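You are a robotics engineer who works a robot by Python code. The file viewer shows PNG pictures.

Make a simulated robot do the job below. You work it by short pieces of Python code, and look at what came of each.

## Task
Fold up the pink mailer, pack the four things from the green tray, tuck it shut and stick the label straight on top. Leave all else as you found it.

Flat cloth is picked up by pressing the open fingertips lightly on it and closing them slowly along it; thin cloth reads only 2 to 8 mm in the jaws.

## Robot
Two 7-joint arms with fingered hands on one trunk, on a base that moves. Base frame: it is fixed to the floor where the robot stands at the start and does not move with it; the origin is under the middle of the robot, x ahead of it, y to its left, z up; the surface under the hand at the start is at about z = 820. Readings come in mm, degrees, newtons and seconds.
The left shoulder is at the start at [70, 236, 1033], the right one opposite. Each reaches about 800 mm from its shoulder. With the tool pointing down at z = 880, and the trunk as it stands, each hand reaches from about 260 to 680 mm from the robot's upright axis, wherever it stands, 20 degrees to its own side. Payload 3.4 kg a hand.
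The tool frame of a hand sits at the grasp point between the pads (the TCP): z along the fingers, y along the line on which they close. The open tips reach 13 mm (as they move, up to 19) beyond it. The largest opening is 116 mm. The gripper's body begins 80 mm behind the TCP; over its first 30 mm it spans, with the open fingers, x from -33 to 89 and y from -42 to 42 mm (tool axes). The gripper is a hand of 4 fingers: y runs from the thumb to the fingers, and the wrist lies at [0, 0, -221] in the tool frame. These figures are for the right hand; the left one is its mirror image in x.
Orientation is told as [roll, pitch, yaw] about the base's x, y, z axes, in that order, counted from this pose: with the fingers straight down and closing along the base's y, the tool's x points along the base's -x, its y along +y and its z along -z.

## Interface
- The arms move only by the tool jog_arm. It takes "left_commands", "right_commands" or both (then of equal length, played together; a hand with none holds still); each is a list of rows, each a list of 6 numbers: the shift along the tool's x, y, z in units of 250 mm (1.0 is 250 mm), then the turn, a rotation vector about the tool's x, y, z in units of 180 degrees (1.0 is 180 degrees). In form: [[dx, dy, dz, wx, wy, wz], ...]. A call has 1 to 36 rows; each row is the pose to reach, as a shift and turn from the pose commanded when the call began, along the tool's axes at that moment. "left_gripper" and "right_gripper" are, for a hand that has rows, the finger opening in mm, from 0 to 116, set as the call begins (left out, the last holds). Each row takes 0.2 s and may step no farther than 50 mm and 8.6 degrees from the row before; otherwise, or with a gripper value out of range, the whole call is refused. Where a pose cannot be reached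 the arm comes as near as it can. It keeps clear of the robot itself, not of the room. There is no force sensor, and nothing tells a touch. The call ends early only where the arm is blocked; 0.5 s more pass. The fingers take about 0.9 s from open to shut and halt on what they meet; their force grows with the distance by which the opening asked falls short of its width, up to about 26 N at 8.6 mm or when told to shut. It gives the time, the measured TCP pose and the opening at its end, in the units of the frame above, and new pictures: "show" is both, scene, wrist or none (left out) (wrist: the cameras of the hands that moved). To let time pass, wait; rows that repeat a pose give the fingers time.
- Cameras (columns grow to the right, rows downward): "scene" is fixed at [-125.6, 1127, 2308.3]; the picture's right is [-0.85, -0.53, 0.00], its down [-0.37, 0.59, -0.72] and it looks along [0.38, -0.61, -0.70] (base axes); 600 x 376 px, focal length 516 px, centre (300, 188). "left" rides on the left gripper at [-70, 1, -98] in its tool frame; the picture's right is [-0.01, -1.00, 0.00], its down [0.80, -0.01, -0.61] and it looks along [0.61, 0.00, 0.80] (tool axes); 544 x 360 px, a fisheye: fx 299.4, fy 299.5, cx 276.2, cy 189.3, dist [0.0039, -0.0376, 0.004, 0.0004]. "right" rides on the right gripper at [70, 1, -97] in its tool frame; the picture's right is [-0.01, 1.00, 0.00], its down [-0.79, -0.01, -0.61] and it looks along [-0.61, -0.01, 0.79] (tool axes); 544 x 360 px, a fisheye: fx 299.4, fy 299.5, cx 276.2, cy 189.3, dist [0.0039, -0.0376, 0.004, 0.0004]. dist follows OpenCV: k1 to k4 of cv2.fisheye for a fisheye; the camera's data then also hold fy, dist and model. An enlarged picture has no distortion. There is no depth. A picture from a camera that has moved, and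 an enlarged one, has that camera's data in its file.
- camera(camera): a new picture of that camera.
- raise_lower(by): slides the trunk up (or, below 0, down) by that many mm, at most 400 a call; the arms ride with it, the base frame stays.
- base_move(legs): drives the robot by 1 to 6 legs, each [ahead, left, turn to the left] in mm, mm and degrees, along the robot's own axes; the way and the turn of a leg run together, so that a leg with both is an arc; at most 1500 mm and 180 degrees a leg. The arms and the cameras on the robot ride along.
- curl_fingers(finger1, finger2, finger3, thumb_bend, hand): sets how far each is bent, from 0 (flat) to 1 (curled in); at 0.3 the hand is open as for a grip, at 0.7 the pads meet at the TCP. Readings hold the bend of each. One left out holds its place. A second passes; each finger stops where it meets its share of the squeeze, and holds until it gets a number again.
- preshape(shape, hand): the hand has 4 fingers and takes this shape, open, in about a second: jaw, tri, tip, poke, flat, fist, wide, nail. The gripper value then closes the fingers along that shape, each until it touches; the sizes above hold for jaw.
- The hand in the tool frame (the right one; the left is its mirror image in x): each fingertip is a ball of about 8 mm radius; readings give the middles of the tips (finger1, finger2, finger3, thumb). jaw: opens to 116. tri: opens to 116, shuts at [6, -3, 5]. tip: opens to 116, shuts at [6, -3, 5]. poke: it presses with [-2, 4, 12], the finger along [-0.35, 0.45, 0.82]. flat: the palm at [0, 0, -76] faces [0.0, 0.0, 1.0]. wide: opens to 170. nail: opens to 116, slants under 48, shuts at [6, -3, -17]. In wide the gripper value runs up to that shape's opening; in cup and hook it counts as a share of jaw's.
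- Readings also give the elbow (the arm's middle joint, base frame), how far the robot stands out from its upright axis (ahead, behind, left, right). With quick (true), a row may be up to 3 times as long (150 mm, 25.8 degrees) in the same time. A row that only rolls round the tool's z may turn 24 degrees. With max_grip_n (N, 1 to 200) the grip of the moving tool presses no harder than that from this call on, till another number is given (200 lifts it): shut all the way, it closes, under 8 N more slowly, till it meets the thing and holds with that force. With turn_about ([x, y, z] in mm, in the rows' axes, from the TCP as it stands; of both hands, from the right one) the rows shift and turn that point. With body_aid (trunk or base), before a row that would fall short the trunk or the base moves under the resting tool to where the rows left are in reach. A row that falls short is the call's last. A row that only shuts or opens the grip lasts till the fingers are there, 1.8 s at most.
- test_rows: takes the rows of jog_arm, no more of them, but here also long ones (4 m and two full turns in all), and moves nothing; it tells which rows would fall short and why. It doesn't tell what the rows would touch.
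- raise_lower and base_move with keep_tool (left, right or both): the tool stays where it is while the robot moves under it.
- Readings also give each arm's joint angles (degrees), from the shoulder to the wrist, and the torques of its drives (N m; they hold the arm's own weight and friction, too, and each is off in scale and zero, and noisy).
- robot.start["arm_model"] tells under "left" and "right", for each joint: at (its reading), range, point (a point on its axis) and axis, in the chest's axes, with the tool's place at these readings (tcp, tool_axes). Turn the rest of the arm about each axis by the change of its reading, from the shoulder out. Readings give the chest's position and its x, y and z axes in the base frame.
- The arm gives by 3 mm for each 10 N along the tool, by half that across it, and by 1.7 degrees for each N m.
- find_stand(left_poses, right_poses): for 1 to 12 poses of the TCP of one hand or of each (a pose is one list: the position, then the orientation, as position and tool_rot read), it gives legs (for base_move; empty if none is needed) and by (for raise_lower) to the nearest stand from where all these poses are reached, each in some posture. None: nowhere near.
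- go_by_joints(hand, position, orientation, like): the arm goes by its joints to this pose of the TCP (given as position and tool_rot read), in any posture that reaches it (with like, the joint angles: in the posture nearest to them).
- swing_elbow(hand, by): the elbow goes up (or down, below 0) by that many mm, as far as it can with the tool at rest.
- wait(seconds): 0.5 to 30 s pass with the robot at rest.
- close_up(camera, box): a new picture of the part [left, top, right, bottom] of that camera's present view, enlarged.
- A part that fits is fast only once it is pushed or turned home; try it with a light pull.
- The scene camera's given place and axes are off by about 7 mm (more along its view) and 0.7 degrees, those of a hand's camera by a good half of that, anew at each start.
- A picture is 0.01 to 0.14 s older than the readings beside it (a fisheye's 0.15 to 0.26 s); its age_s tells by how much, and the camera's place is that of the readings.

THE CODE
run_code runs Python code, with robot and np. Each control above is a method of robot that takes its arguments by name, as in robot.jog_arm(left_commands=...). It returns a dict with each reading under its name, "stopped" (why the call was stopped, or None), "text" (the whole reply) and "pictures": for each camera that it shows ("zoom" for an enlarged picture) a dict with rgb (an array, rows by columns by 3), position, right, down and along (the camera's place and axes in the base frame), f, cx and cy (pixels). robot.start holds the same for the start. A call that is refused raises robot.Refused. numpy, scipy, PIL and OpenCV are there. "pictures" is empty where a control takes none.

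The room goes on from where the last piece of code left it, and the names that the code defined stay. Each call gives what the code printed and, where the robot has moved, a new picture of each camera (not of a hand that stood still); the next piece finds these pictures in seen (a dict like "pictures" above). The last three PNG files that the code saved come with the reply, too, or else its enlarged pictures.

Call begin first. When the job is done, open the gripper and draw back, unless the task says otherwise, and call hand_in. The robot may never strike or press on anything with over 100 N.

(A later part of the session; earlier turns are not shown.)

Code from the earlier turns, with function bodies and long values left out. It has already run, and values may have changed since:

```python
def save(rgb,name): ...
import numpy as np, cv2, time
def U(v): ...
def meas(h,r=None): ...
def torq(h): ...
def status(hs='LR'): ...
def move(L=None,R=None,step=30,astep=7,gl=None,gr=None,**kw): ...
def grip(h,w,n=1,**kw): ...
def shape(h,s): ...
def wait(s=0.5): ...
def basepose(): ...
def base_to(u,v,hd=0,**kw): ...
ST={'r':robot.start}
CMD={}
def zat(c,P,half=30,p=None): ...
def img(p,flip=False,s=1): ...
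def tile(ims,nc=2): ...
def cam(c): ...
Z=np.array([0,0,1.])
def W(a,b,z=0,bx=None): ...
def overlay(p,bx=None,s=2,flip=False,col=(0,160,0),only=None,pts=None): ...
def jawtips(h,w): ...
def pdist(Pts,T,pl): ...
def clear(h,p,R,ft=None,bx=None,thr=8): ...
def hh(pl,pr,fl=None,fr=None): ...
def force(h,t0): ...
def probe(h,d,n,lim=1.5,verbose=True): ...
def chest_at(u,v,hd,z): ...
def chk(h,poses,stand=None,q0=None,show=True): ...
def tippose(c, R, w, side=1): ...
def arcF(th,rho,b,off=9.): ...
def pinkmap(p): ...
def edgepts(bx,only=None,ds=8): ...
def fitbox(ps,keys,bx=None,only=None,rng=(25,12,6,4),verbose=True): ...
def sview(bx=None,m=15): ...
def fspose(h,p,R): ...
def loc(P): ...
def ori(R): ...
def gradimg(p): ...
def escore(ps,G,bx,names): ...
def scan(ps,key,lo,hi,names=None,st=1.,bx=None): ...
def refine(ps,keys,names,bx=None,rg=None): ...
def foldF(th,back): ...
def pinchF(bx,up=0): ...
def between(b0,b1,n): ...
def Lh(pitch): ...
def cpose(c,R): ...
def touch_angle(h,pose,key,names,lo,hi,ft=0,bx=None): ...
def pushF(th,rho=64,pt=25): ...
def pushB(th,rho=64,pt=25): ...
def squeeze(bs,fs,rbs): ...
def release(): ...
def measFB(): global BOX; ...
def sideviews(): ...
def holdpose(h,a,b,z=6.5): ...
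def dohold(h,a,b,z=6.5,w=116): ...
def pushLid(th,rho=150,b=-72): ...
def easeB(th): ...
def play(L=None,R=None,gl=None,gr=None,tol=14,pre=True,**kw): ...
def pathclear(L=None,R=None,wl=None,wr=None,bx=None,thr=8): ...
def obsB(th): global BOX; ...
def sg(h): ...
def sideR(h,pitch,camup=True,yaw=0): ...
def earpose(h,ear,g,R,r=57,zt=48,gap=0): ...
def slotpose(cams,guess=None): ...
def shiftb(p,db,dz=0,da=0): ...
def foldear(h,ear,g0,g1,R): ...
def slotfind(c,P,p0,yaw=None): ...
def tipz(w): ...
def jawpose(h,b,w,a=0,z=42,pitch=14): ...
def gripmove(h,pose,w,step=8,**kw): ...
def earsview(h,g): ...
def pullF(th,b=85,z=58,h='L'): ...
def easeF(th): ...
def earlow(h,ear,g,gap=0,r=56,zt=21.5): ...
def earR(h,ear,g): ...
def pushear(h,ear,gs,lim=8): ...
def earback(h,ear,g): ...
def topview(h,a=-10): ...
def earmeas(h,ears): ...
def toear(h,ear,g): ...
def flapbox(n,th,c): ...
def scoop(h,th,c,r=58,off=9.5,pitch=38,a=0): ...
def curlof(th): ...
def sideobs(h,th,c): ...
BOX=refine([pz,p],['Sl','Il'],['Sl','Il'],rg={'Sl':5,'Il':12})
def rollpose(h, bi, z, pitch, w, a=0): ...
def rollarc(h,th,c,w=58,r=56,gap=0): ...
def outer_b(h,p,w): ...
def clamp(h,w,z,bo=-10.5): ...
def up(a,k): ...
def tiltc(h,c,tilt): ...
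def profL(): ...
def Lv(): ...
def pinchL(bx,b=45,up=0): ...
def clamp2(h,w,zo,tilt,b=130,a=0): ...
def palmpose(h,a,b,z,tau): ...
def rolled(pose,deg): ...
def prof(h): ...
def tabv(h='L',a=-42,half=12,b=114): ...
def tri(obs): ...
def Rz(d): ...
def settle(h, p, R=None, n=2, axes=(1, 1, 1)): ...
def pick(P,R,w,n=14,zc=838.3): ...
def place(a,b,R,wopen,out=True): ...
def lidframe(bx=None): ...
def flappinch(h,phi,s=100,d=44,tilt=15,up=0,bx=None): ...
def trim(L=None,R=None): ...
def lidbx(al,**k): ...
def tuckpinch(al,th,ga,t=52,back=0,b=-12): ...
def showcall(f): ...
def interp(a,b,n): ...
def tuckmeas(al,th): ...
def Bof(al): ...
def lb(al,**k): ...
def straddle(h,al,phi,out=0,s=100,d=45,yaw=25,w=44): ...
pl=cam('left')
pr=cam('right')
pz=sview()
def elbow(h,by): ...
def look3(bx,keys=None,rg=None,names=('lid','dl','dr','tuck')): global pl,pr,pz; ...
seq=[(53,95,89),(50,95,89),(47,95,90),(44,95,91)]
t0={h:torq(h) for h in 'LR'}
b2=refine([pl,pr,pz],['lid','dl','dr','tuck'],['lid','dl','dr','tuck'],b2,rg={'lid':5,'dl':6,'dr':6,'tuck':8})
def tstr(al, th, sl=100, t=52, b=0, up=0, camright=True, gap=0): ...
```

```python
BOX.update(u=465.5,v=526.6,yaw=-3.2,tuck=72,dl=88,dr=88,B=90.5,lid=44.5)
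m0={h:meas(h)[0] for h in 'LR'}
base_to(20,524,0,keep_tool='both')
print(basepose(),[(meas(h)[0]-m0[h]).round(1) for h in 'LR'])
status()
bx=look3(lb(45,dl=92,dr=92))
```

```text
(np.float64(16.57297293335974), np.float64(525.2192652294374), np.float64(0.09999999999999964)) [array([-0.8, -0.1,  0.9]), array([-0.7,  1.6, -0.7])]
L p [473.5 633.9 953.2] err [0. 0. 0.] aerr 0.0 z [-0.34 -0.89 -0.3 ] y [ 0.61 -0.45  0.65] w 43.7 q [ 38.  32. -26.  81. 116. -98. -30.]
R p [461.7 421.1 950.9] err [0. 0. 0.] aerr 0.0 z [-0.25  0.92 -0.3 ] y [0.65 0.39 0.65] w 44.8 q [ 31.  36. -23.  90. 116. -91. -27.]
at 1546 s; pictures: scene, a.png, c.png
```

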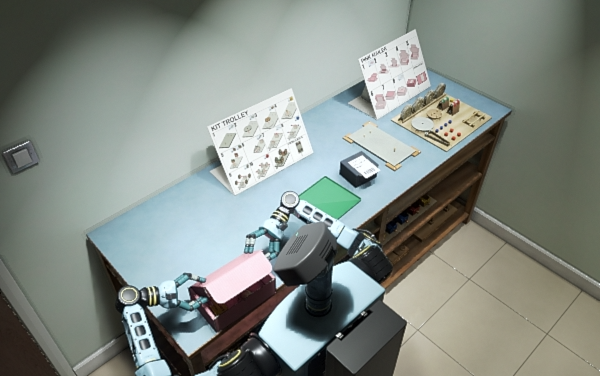

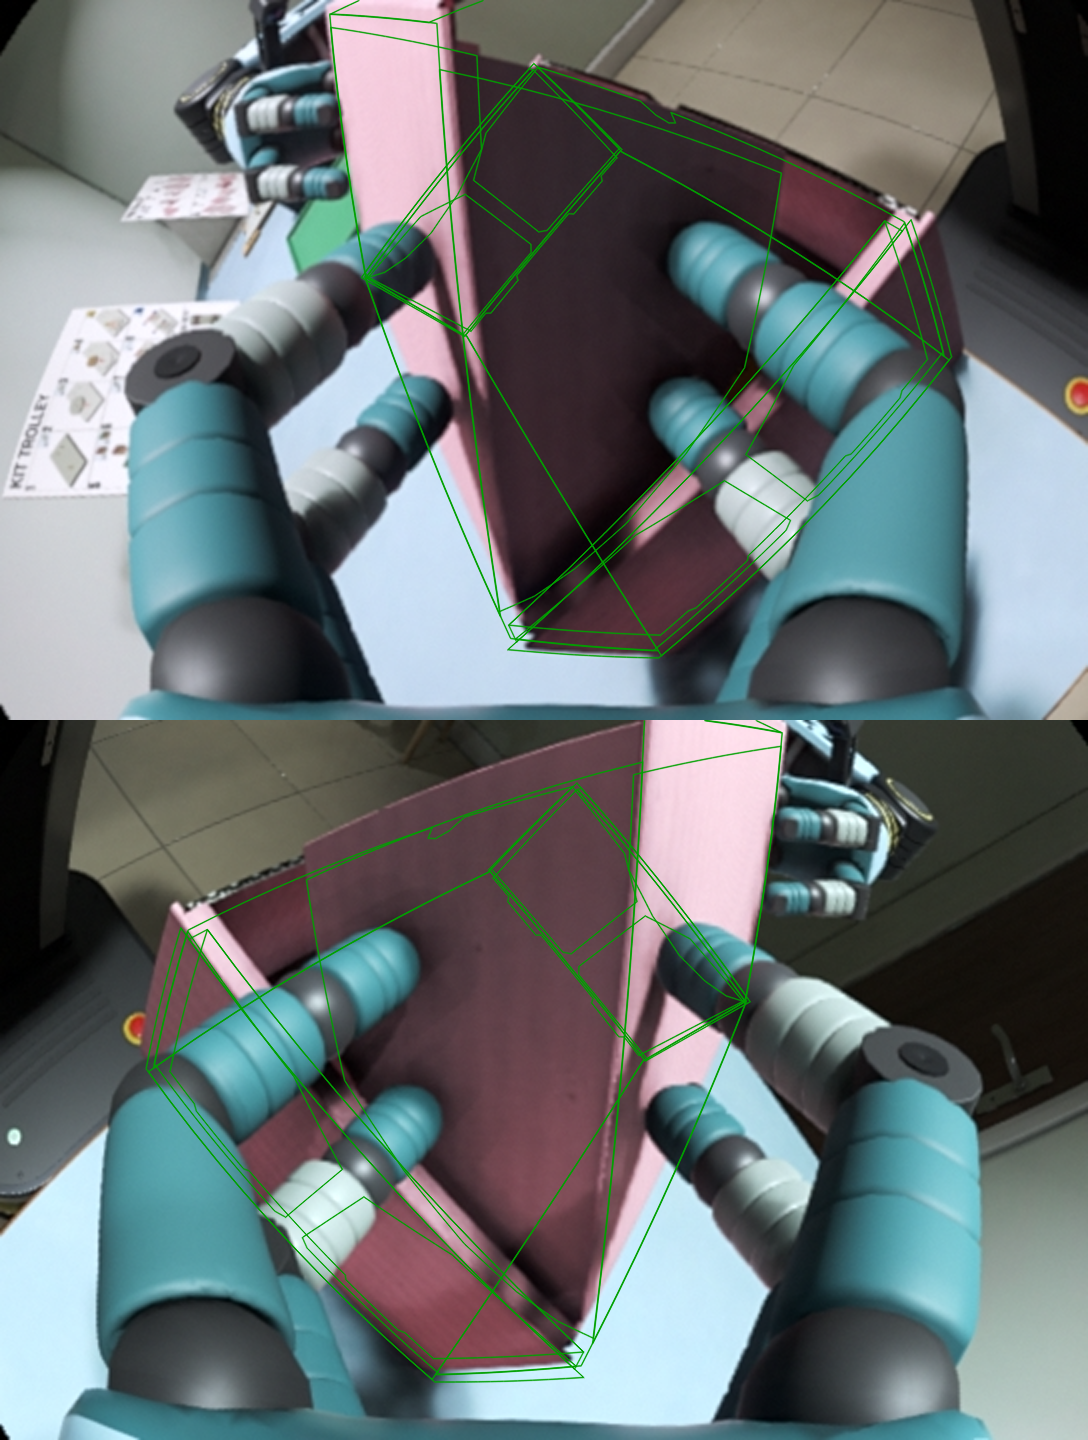

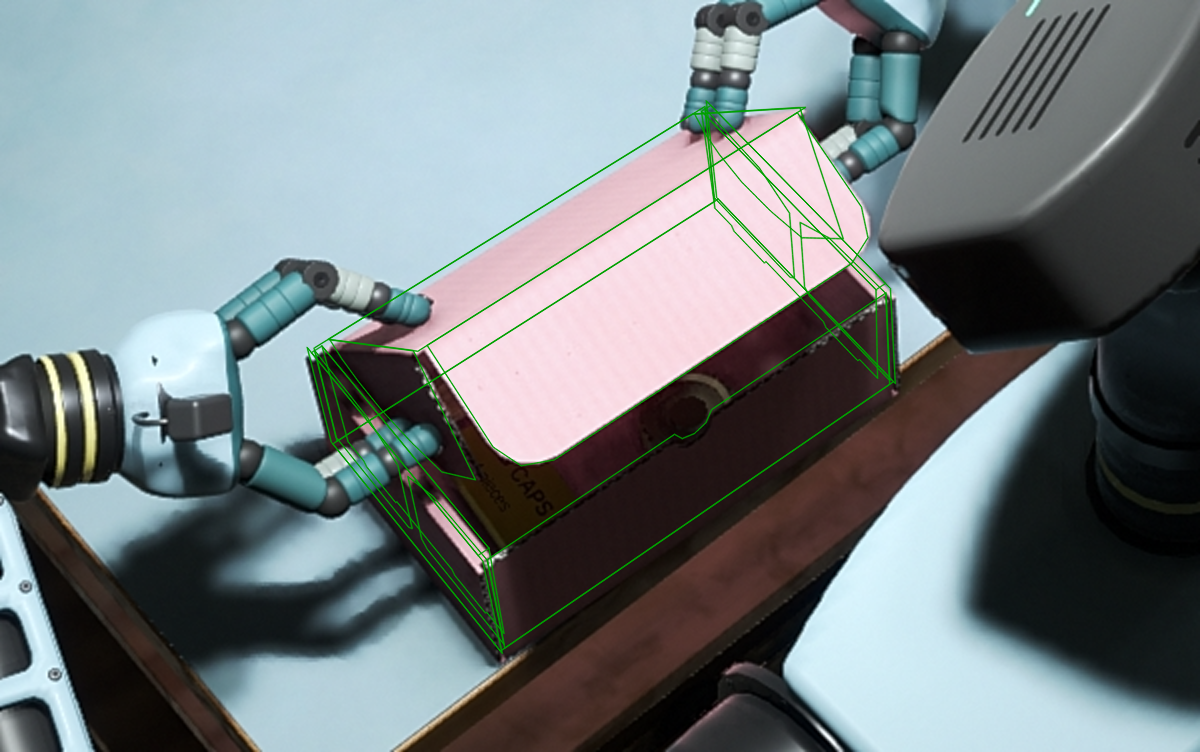

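```python
eb=lidframe()[2]
move(L=(CMD['L'][0]+eb*3,CMD['L'][1]),R=(CMD['R'][0]-eb*3,CMD['R'][1]),step=2)
pR,RR=CMD['R']
move(R=[(pR-RR[:,2]*10,RR),(pR-RR[:,2]*30,RR)],step=4)
move(R=(pR-RR[:,2]*100+Z*10,RR),step=15)
wait(0.5); status()
BOX.update(u=461.5)
bx=look3(lb(45,dl=88,dr=88))
```

```text
L p [474.5 637.2 952.8] err [ 0.9  0.3 -0.4] aerr 0.1 z [-0.33 -0.89 -0.3 ] y [ 0.61 -0.45  0.65] w 43.0 q [ 38.  32. -26.  81. 116. -98. -30.]
R p [487.7 324.2 990.1] err [ 0.8 -2.  -1. ] aerr 0.1 z [-0.25  0.92 -0.3 ] y [0.65 0.39 0.65] w 45.1 q [  39.   41.  -18.   77.  122. -105.  -30.]
at 1551 s; pictures: scene, right, a.png, c.png
```

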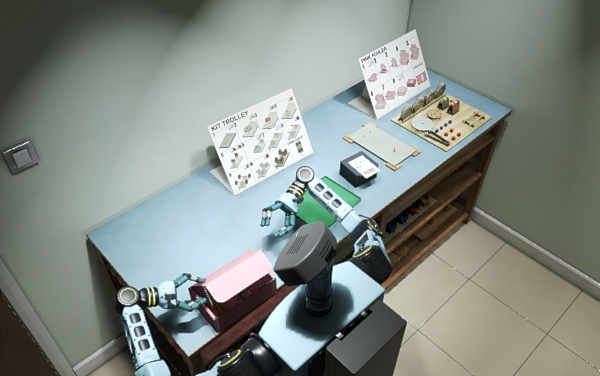

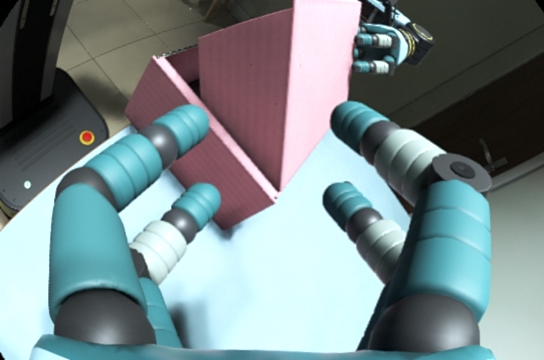

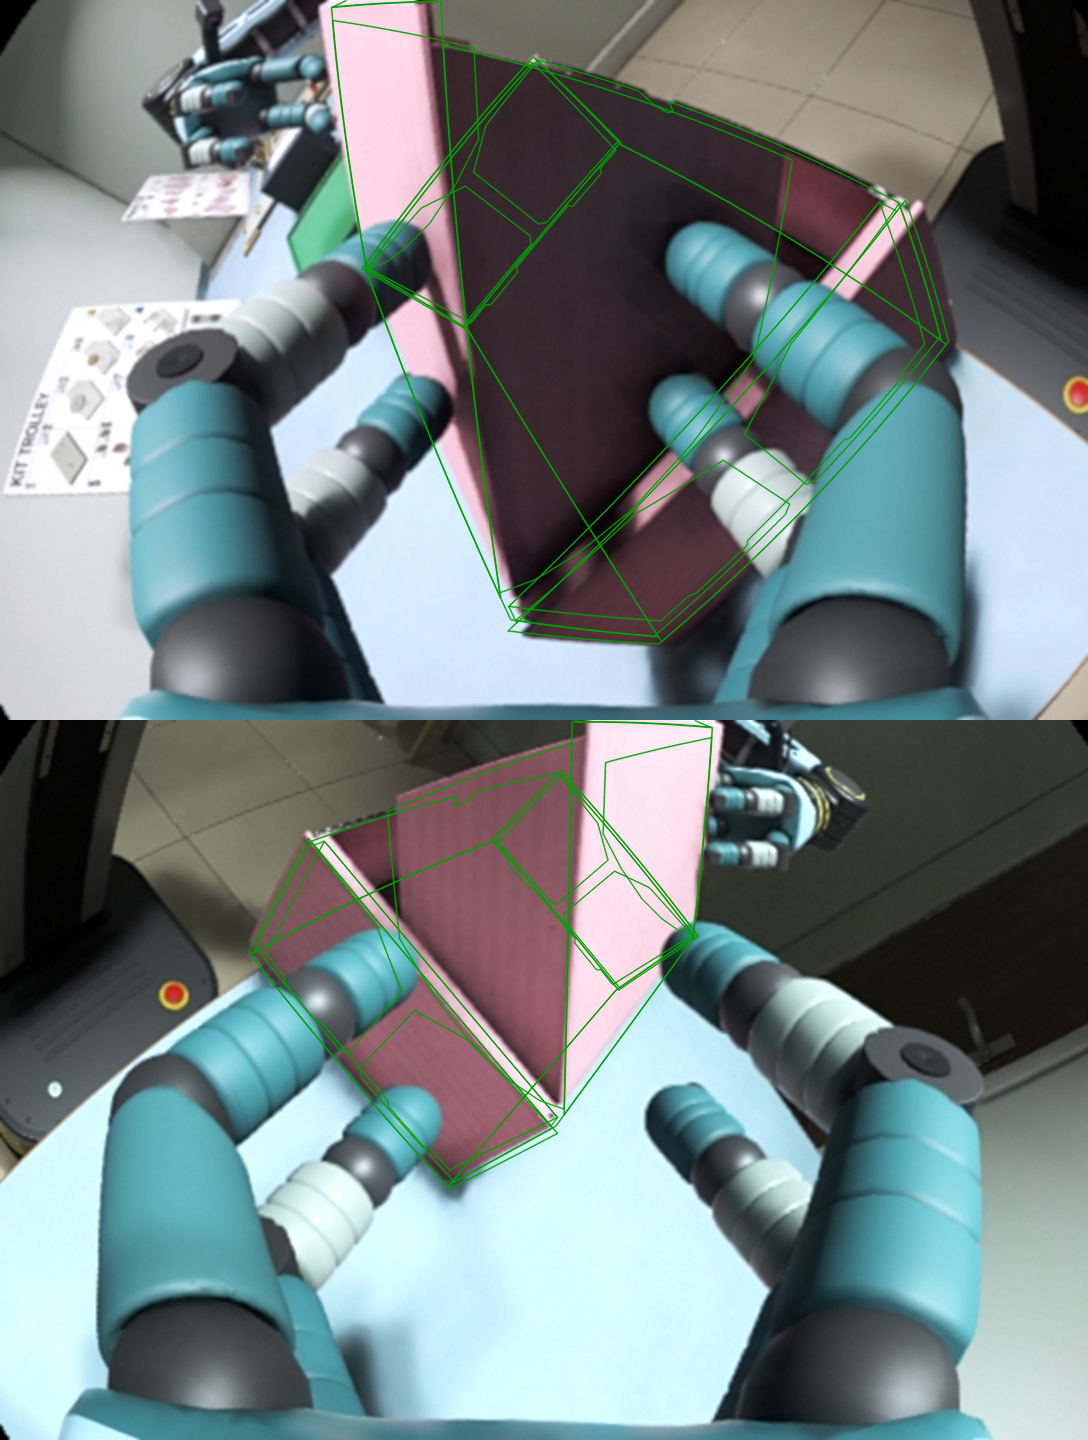

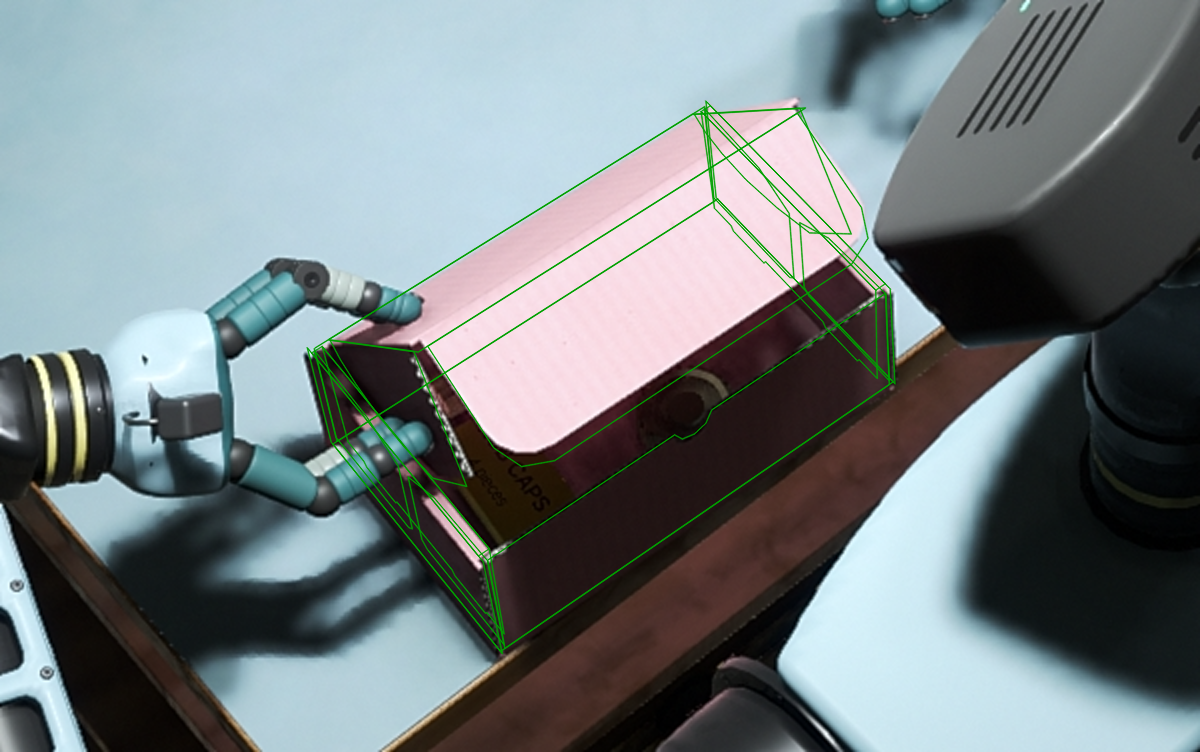

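```python
b2=refine([pl,pr,pz],['u','v','yaw'],['F','Ml','Mr','Sr'],lb(48,dl=88,dr=88),rg={'u':4,'v':3,'yaw':2})
b2=refine([pl,pr,pz],['lid','tuck'],['lid','dl','dr','tuck'],b2,rg={'lid':5,'tuck':8})
print(180-b2['B']-b2['lid'])
for cr in (False,True):
    P1=tstr(48,70,up=70,camright=cr)[0]
    mid=(W(-20,-170,260),interp(CMD['R'],P1,2)[0][1])
    P=interp(CMD['R'],mid,3)+interp(mid,P1,3)+[tstr(48,70,camright=cr)[0],tstr(40,95,camright=cr)[0],tstr(28,105,camright=cr)[0],tstr(22,105,camright=cr)[0]]
    chk('R',P)
    print([clear('R',p,Rm,80,bx=b2) for p,Rm in P[:7]],[hh(CMD['L'],pp_,44,80) for pp_ in P[4:8]])
```

```text
refine {'u': 459.5, 'v': 528.1, 'yaw': -3.58}
refine {'lid': 41.81, 'tuck': 66.5}
47.69
R [ 469.  337. 1021.] e 0 0 q [ 45.  55. -30.  93. 126. -92. -13.] mar 23 d 441 wrist/chest [ 484. -381.   -5.] elb [ 226.   72. 1034.]
R [ 450.  347. 1050.] e 0 0 q [ 59.  62. -40. 103. 124. -89.   7.] mar 26 d 406 wrist/chest [ 454. -345.   63.] elb [ 225.   56. 1077.]
R [ 432.  358. 1080.] e 0 0 q [ 82.  63. -58. 107. 123. -91.  27.] mar 24 d 388 wrist/chest [ 430. -300.  124.] elb [ 236.   56. 1128.]
R [ 432.  415. 1076.] e 0 0 q [ 99.  50. -75. 106. 119. -91.  47.] mar 24 d 394 wrist/chest [ 432. -203.  144.] elb [ 282.   96. 1172.]
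R [ 432.  471. 1072.] e 0 0 q [108.  33. -85.  97. 120. -94.  63.] mar 21 d 426 wrist/chest [ 442. -103.  153.] elb [ 322.  165. 1213.]
R [ 432.  528. 1068.] e 0 0 q [ 112.   13.  -92.   80.  123. -101.   73.] mar 14 d 480 wrist/chest [458.  -2. 151.] elb [ 343.  257. 1236.]
R [432. 528. 998.] e 0 0 q [104.  15. -93.  85. 115. -95.  75.] mar 20 d 463 wrist/chest [458.  -2.  81.] elb [ 353.  248. 1199.]
R [425. 529. 972.] e 0 0 q [108.  18. -97. 106.  97. -85.  91.] mar 30 d 392 wrist/chest [371.   3.  58.] elb [ 346.  230. 1212.]
R [417. 529. 945.] e 0 0 q [ 108.   17. -102.  120.   77.  -84.  108.] mar 24 d 338 wrist/chest [300.   8.  11.] elb [ 349.  238. 1211.]
R [413. 529. 932.] e 0 0 q [ 106.   15. -104.  124.   68.  -86.  115.] mar 20 d 323 wrist/chest [276.   9. -13.] elb [ 353.  247. 1202.]
[[], [], [], [], [], [], ['lid-tip0 3', 'tuck-tip2 -3']] [(131, 'tip0', 'tip0'), (85, 'tip0', 'tip0'), (59, 'tip0', 'tip0'), (58, 'tip0', 'dist0')]
R [ 469.  337. 1021.] e 0 0 q [  60.   49.  -47.   75.  134. -105.  -47.] mar 10 d 492 wrist/chest [ 541. -370.  -23.] elb [ 270.   97. 1054.]
R [ 450.  347. 1050.] e 0 0 q [  78.   48.  -65.   77.  138. -109.  -61.] mar 6 d 489 wrist/chest [ 547. -325.   36.] elb [ 289.  102. 1103.]
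R [ 432.  358. 1080.] e 0 0 q [  94.   46.  -78.   80.  140. -111.  -74.] mar 4 d 480 wrist/chest [ 536. -275.   96.] elb [ 299.  112. 1153.]
R [ 432.  415. 1076.] e 0 0 q [ 101.   35.  -85.   81.  135. -109.  -86.] mar 6 d 478 wrist/chest [ 526. -178.  121.] elb [ 325.  155. 1182.]
R [ 432.  471. 1072.] e 0 0 q [ 107.   24.  -88.   80.  129. -105.  -96.] mar 10 d 478 wrist/chest [499. -85. 140.] elb [ 340.  205. 1209.]
R [ 432.  528. 1068.] e 0 0 q [ 111.   13.  -90.   80.  121. -102. -106.] mar 13 d 481 wrist/chest [458.  -2. 151.] elb [ 344.  257. 1232.]
R [432. 528. 998.] e 0 0 q [ 103.   15.  -92.   85.  114.  -96. -105.] mar 19 d 464 wrist/chest [458.  -2.  81.] elb [ 354.  248. 1195.]
R [425. 529. 972.] e 0 0 q [107.  18. -96. 106.  97. -85. -89.] mar 30 d 392 wrist/chest [371.   3.  58.] elb [ 347.  230. 1210.]
R [417. 529. 945.] e 0 0 q [ 109.   16. -102.  120.   78.  -82.  -71.] mar 24 d 338 wrist/chest [300.   8.  11.] elb [ 347.  239. 1216.]
R [413. 529. 932.] e 0 0 q [ 109.   14. -106.  124.   70.  -83.  -64.] mar 20 d 323 wrist/chest [276.   9. -13.] elb [ 349.  251. 1215.]
[[], [], [], [], [], [], ['lid-tip2 3', 'tuck-tip0 -3']] [(141, 'tip0', 'tip2'), (85, 'tip0', 'tip2'), (59, 'tip0', 'tip2'), (58, 'tip0', 'dist2')]
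at 1551 s; pictures: none, as the robot has not moved
```

```python
BOX.update(u=459.5,v=527.8,yaw=-3.5,tuck=67,lid=41.8)
_t=tstr
def tstr(al,th,sl=100,t=52,b=0,up=0,camright=False,gap=0): return _t(al,th,sl,t,b,up,camright,gap)
P1,w1=tstr(48,67,up=45)
mid=(W(-20,-170,260),interp(CMD['R'],P1,2)[0][1])
move(R=[mid,(P1[0]+Z*25,P1[1]),P1],gr=round(w1))
trim(R=P1); status()
bx=look3(lb(47.7,dl=88,dr=88),['lid','tuck'],{'lid':4,'tuck':6})
```

```text
trim [('R', array([ 1.1, -1.2, -0.6]))]
L p [474.4 638.5 952.9] err [ 0.8  1.6 -0.3] aerr 0.1 z [-0.33 -0.89 -0.3 ] y [ 0.61 -0.45  0.65] w 43.0 q [ 38.  33. -26.  81. 116. -98. -30.]
R p [ 431.3  528.4 1043.2] err [ 1.1 -1.2 -0.6] aerr 0.1 z [-0.24  0.01 -0.97] y [ 0.97 -0.06 -0.24] w 79.9 q [ 104.   14.  -85.   82.  116. -103.   76.]
refine {'lid': 41.3, 'tuck': 64.0}
at 1556 s; pictures: scene, right, a.png, c.png
```

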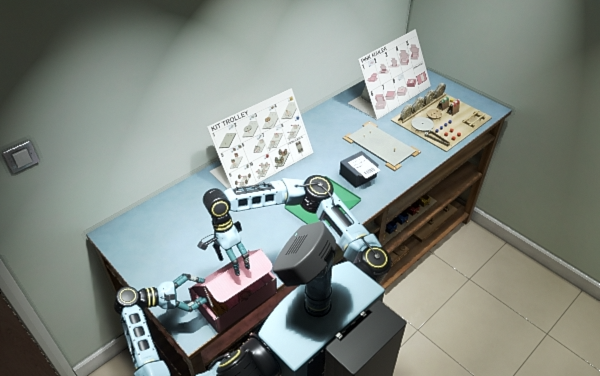

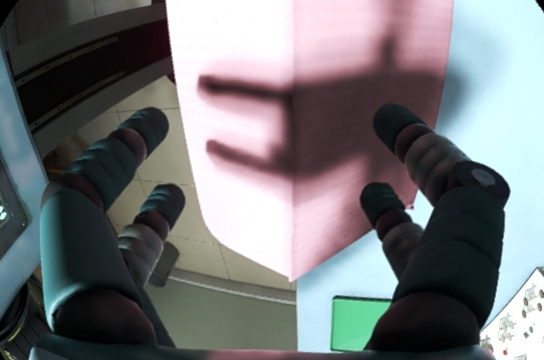

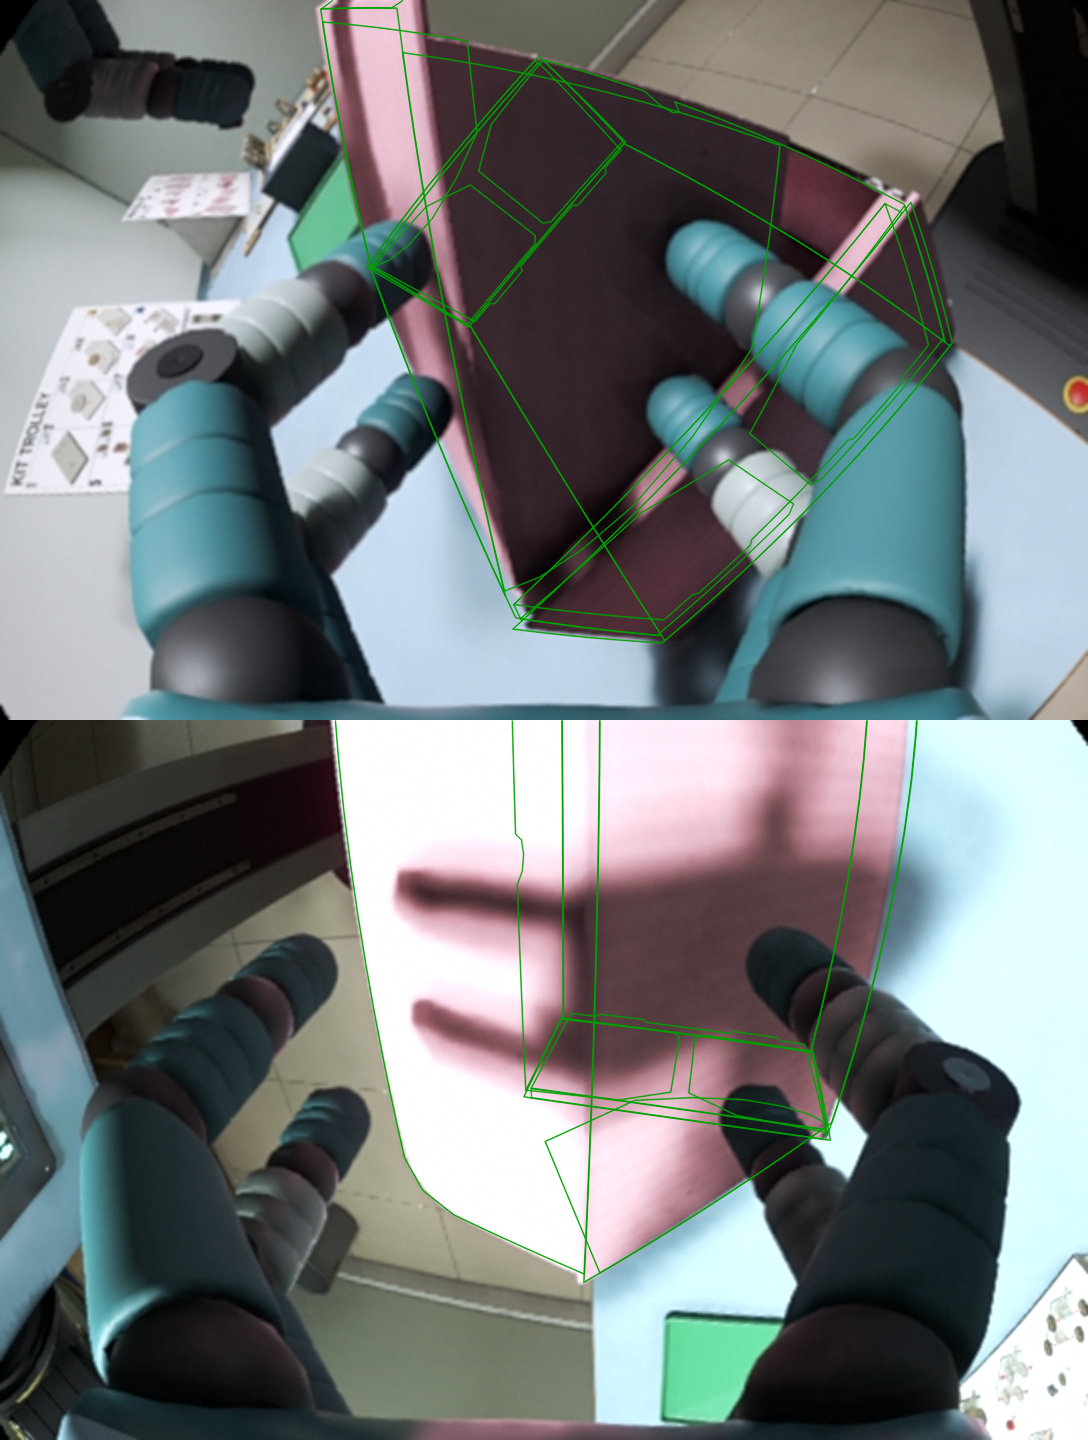

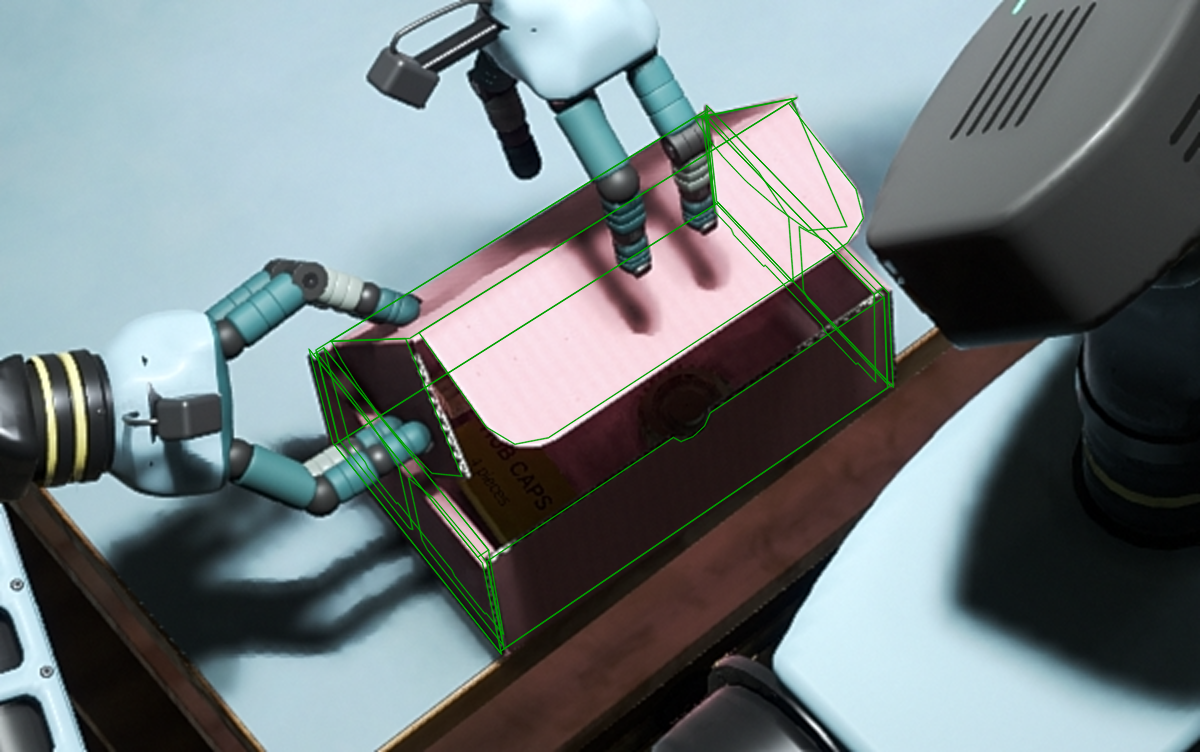

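```python
P2,w2=tstr(48,66,up=6); P3,w3=tstr(46,70); P4,w4=tstr(44,73)
print(w2,w3,w4)
move(R=P2,step=10,gr=78)
move(R=[P3,P4],step=3,astep=2)
wait(0.5); status('R')
pL,RL=CMD['L']
move(L=[(pL-RL[:,2]*10,RL),(pL-RL[:,2]*30,RL)],step=4)
move(L=(pL-RL[:,2]*90,RL),step=15)
wait(0.5); status()
bx=look3(lb(44,dl=88,dr=88,tuck=73),['lid','tuck'],{'lid':4,'tuck':6})
```

```text
79.35412244915103 77.88489300115172 76.70784314361562
R p [426.5 528.3 987.5] err [ 2.3 -1.7 -1.2] aerr 0.2 z [-0.12  0.   -0.99] y [ 0.99 -0.06 -0.12] w 78.7 q [102.  18. -90.  94. 108. -94.  81.]
L p [501.8 717.3 979.4] err [-2.1  0.1 -1.2] aerr 0.1 z [-0.33 -0.89 -0.3 ] y [ 0.61 -0.45  0.65] w 44.8 q [  48.   37.  -27.   66.  121. -108.  -36.]
R p [426.5 528.5 987.4] err [ 2.2 -1.5 -1.3] aerr 0.2 z [-0.12  0.   -0.99] y [ 0.99 -0.06 -0.12] w 78.4 q [102.  18. -90.  94. 108. -94.  81.]
refine {'lid': 44.5, 'tuck': 74.12}
at 1565 s; pictures: scene, right, left, a.png, c.png
```

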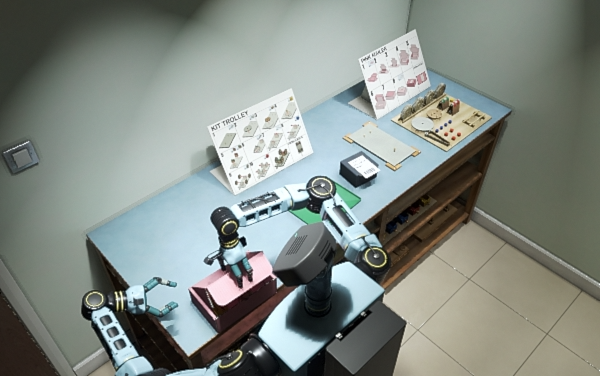

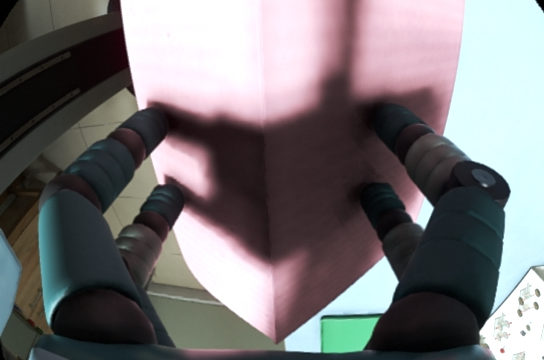

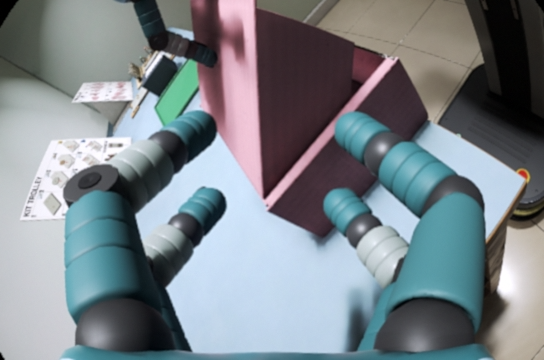

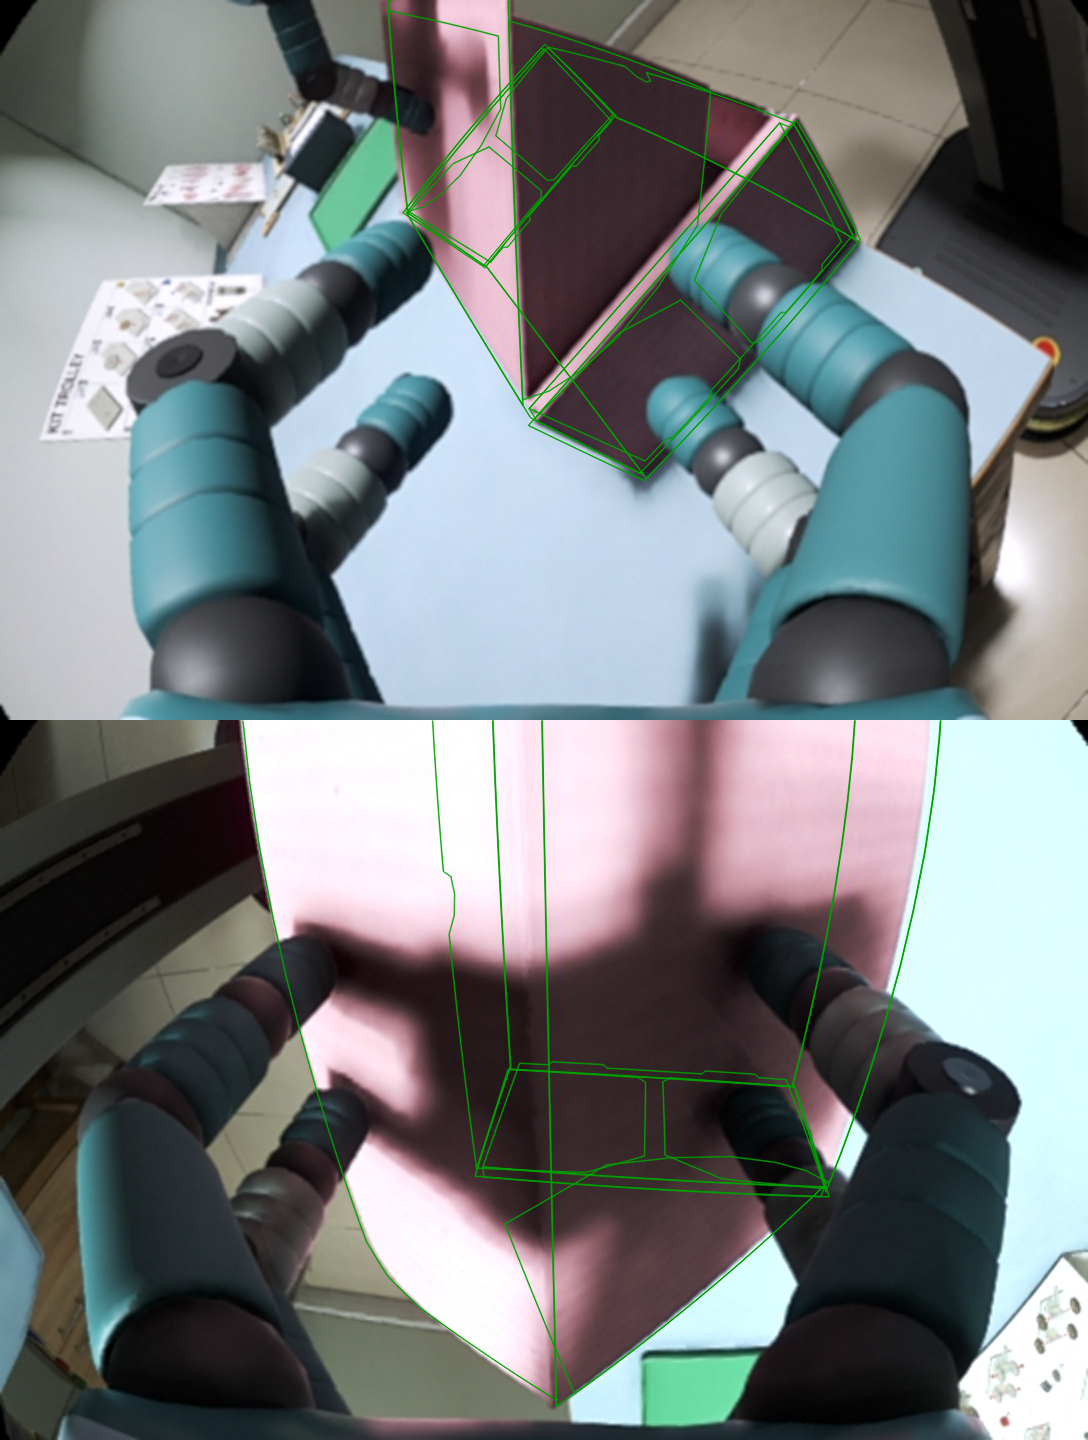

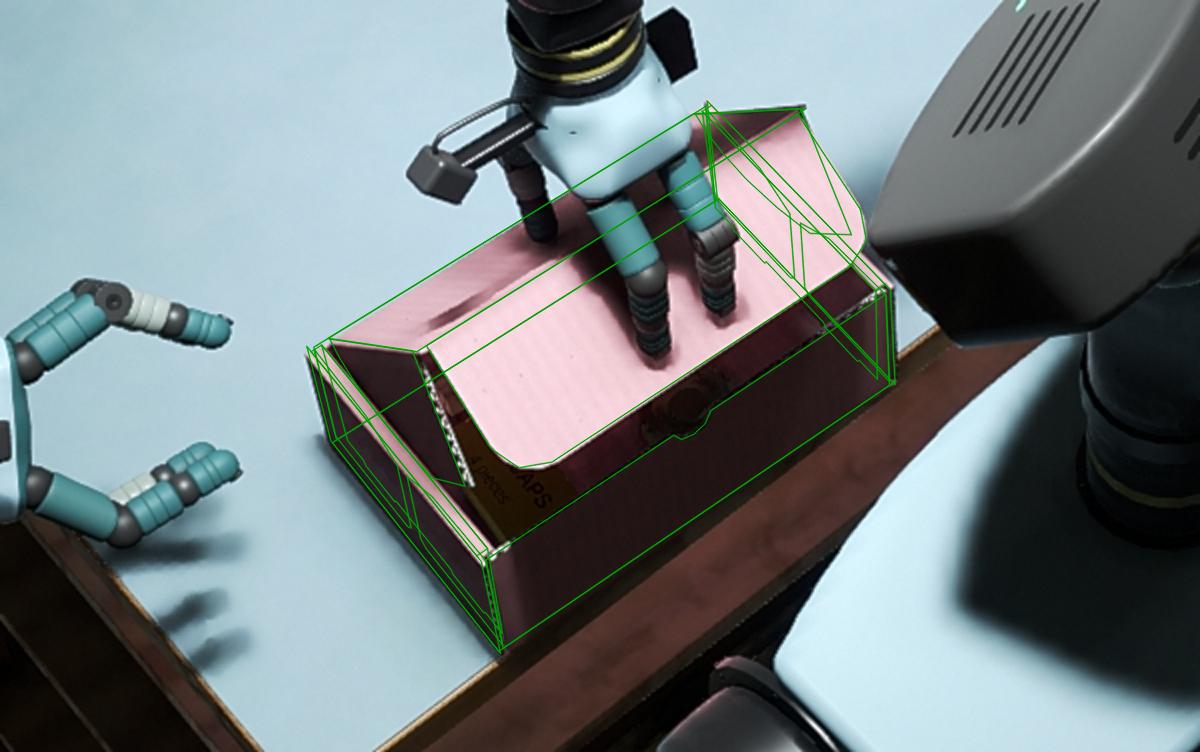

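```python
def lgrip(b,z=48,pitch=25,a=0):
    p_=np.radians(pitch); zz=ori(np.eye(3))@np.array([0,-np.cos(p_),-np.sin(p_)]); yy=ori(np.eye(3))@np.array([1.,0,0])
    return W(a,b,z),np.stack([np.cross(yy,zz),yy,zz],1)
G0=lgrip(190,95)
print(G0[1].round(2))
chk('L',[G0,lgrip(150,66),lgrip(100),lgrip(100,a=40)])
move(L=G0)
shape('L','wide')
r=ST['r']; print(r['left_gripper_width'],r['left_fingertips'],r['left_bend'])
grip('L',170); r=ST['r']; print(r['left_gripper_width'],r['left_fingertips'],r['left_bend'])
grip('L',155); r=ST['r']; print(r['left_gripper_width'],r['left_fingertips'],r['left_bend'])
trim(L=G0)
pl=cam('left'); save(overlay(pl,bx),'a.png')
save(img(zat('scene',W(0,190,90),50),s=2),'b.png')
```

```text
[[ 0.03  1.   -0.06]
 [ 0.42 -0.06 -0.9 ]
 [-0.91  0.   -0.42]]
L [471. 717. 915.] e 0 0 q [ 23.  51. -20.  92. 118. -84.  12.] mar 31 d 443 wrist/chest [ 463.  389. -124.] elb [184. 968. 979.]
L [469. 678. 886.] e 0 0 q [ 21.  45. -22.  94. 112. -80.  13.] mar 35 d 437 wrist/chest [ 461.  349. -153.] elb [185. 950. 958.]
L [466. 628. 868.] e 0 0 q [ 21.  40. -26.  95. 107. -76.  16.] mar 39 d 431 wrist/chest [ 458.  299. -171.] elb [191. 930. 942.]
L [506. 625. 868.] e 0 0 q [ 30.  36. -30.  84. 106. -78.  13.] mar 37 d 467 wrist/chest [ 498.  297. -171.] elb [225. 910. 947.]
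169.4 [[-18.9, 93.6, -12.3], [18.3, 92.0, -11.8], [19.1, -92.7, -11.8], [-18.9, -92.6, -13.3]] [0.0, 0.0, 0.0, 0.02]
169.7 [[-18.8, 94.4, -13.4], [18.6, 94.1, -14.5], [19.5, -95.2, -14.0], [-18.8, -95.3, -13.8]] [0.0, 0.0, 0.0, 0.0]
154.9 [[-18.7, 84.1, -5.7], [19.1, 85.5, -5.9], [19.3, -82.8, -6.4], [-18.2, -84.7, -7.3]] [0.1, 0.09, 0.11, 0.27]
trim [('L', array([ 1.5, -0.2, -0.7]))]
at 1571 s; pictures: scene, right, left, a.png, b.png
```

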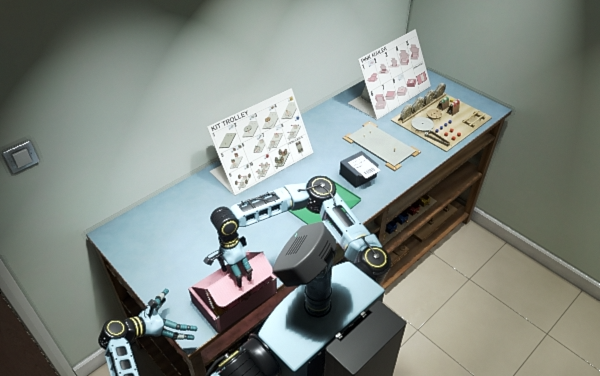

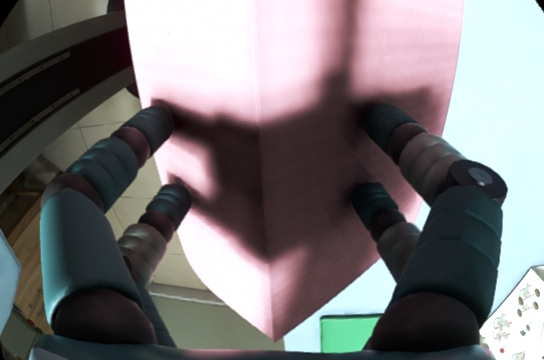

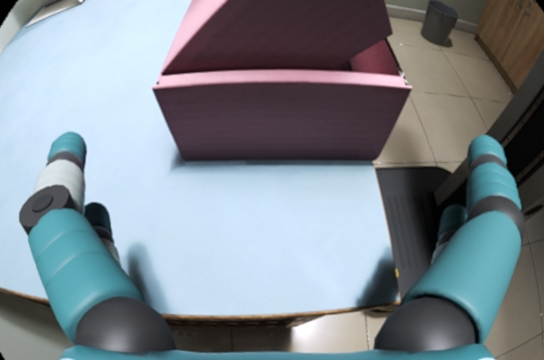

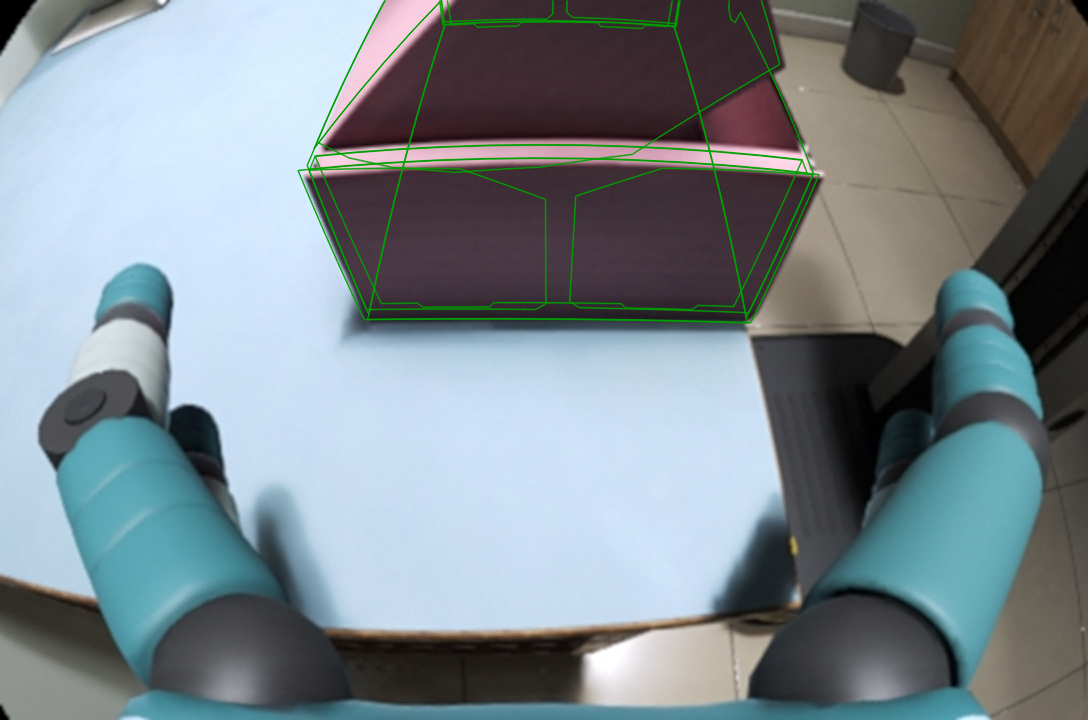

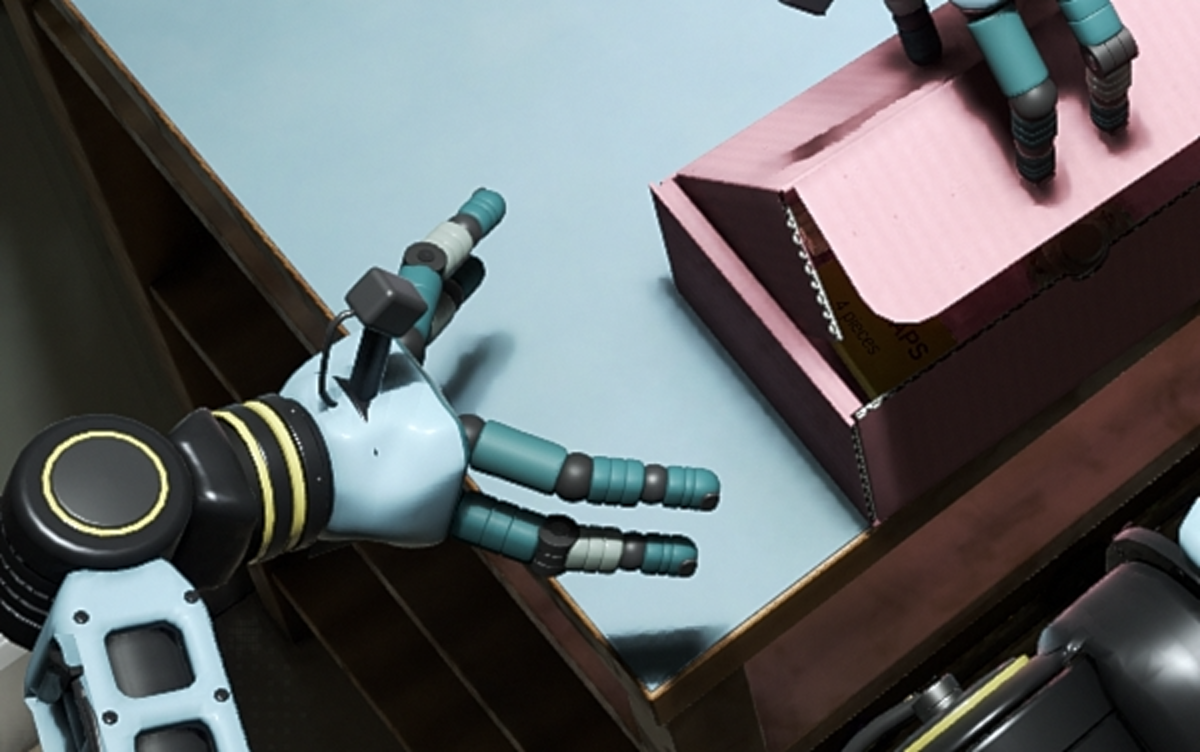

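```python
status('R'); print(ST['r']['right_fingertips'],ST['r']['right_bend'])
shape('L','jaw'); grip('L',0)
r=ST['r']; print(r['left_gripper_width'],r['left_fingertips'])
bxn=lb(45,dl=88,dr=88,tuck=75)
for a_ in (135,128,125,122):
    G=lgrip(5,36,40,a_); print(a_,clear('L',G[0],G[1],0,bx=bxn,thr=12),hh(G,CMD['R'],0,76))
chk('L',[lgrip(190,95,30,60),lgrip(150,80,40,140),lgrip(60,50,40,140),lgrip(5,36,40,135),lgrip(5,36,40,125)])
```

```text
R p [427.  528.4 987.4] err [ 2.8 -1.5 -1.3] aerr 0.4 z [-0.12  0.   -0.99] y [ 0.99 -0.06 -0.11] w 67.5 q [102.  18. -90.  94. 108. -94.  81.]
[[18.5, 40.9, 5.0], [-19.4, 41.3, 3.5], [-19.1, -40.3, 5.6], [19.2, -41.5, 4.1]] [0.47, 0.48, 0.47, 0.46]
0.0 [[-19.1, 8.0, 5.4], [18.7, 8.1, 5.0], [19.0, -5.9, 4.9], [-19.1, -6.1, 6.1]]
135 ['B-dist2 11', 'table-tip1 10'] (87, 'cam', 'dist0')
128 ['B-dist2 4', 'lid-prox3 6', 'table-tip1 10'] (81, 'cam', 'dist0')
125 ['B-dist2 1', 'lid-prox3 3', 'table-tip1 10'] (78, 'cam', 'dist0')
122 ['B-dist2 -2', 'lid-prox3 1', 'dl-body 10', 'table-tip1 10'] (75, 'cam', 'dist0')
L [531. 714. 915.] e 0 0 q [ 42.  45. -34.  76. 114. -87.  11.] mar 28 d 489 wrist/chest [ 524.  377. -106.] elb [242. 945. 999.]
L [608. 669. 900.] e 0 0 q [ 62.  29. -48.  52. 104. -87.   9.] mar 28 d 544 wrist/chest [599. 310. -89.] elb [ 316.  877. 1035.]
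L [603. 579. 870.] e 0 0 q [ 59.  21. -50.  54.  99. -78.  14.] mar 37 d 540 wrist/chest [ 594.  220. -119.] elb [ 322.  840. 1014.]
L [595. 525. 856.] e 0 0 q [ 58.  16. -51.  55.  96. -74.  18.] mar 39 d 539 wrist/chest [ 585.  166. -133.] elb [ 325.  814. 1004.]
L [585. 525. 856.] e 0 0 q [ 56.  18. -51.  60.  95. -73.  20.] mar 41 d 529 wrist/chest [ 575.  167. -133.] elb [319. 824. 998.]
at 1576 s; pictures: scene, right, left
```

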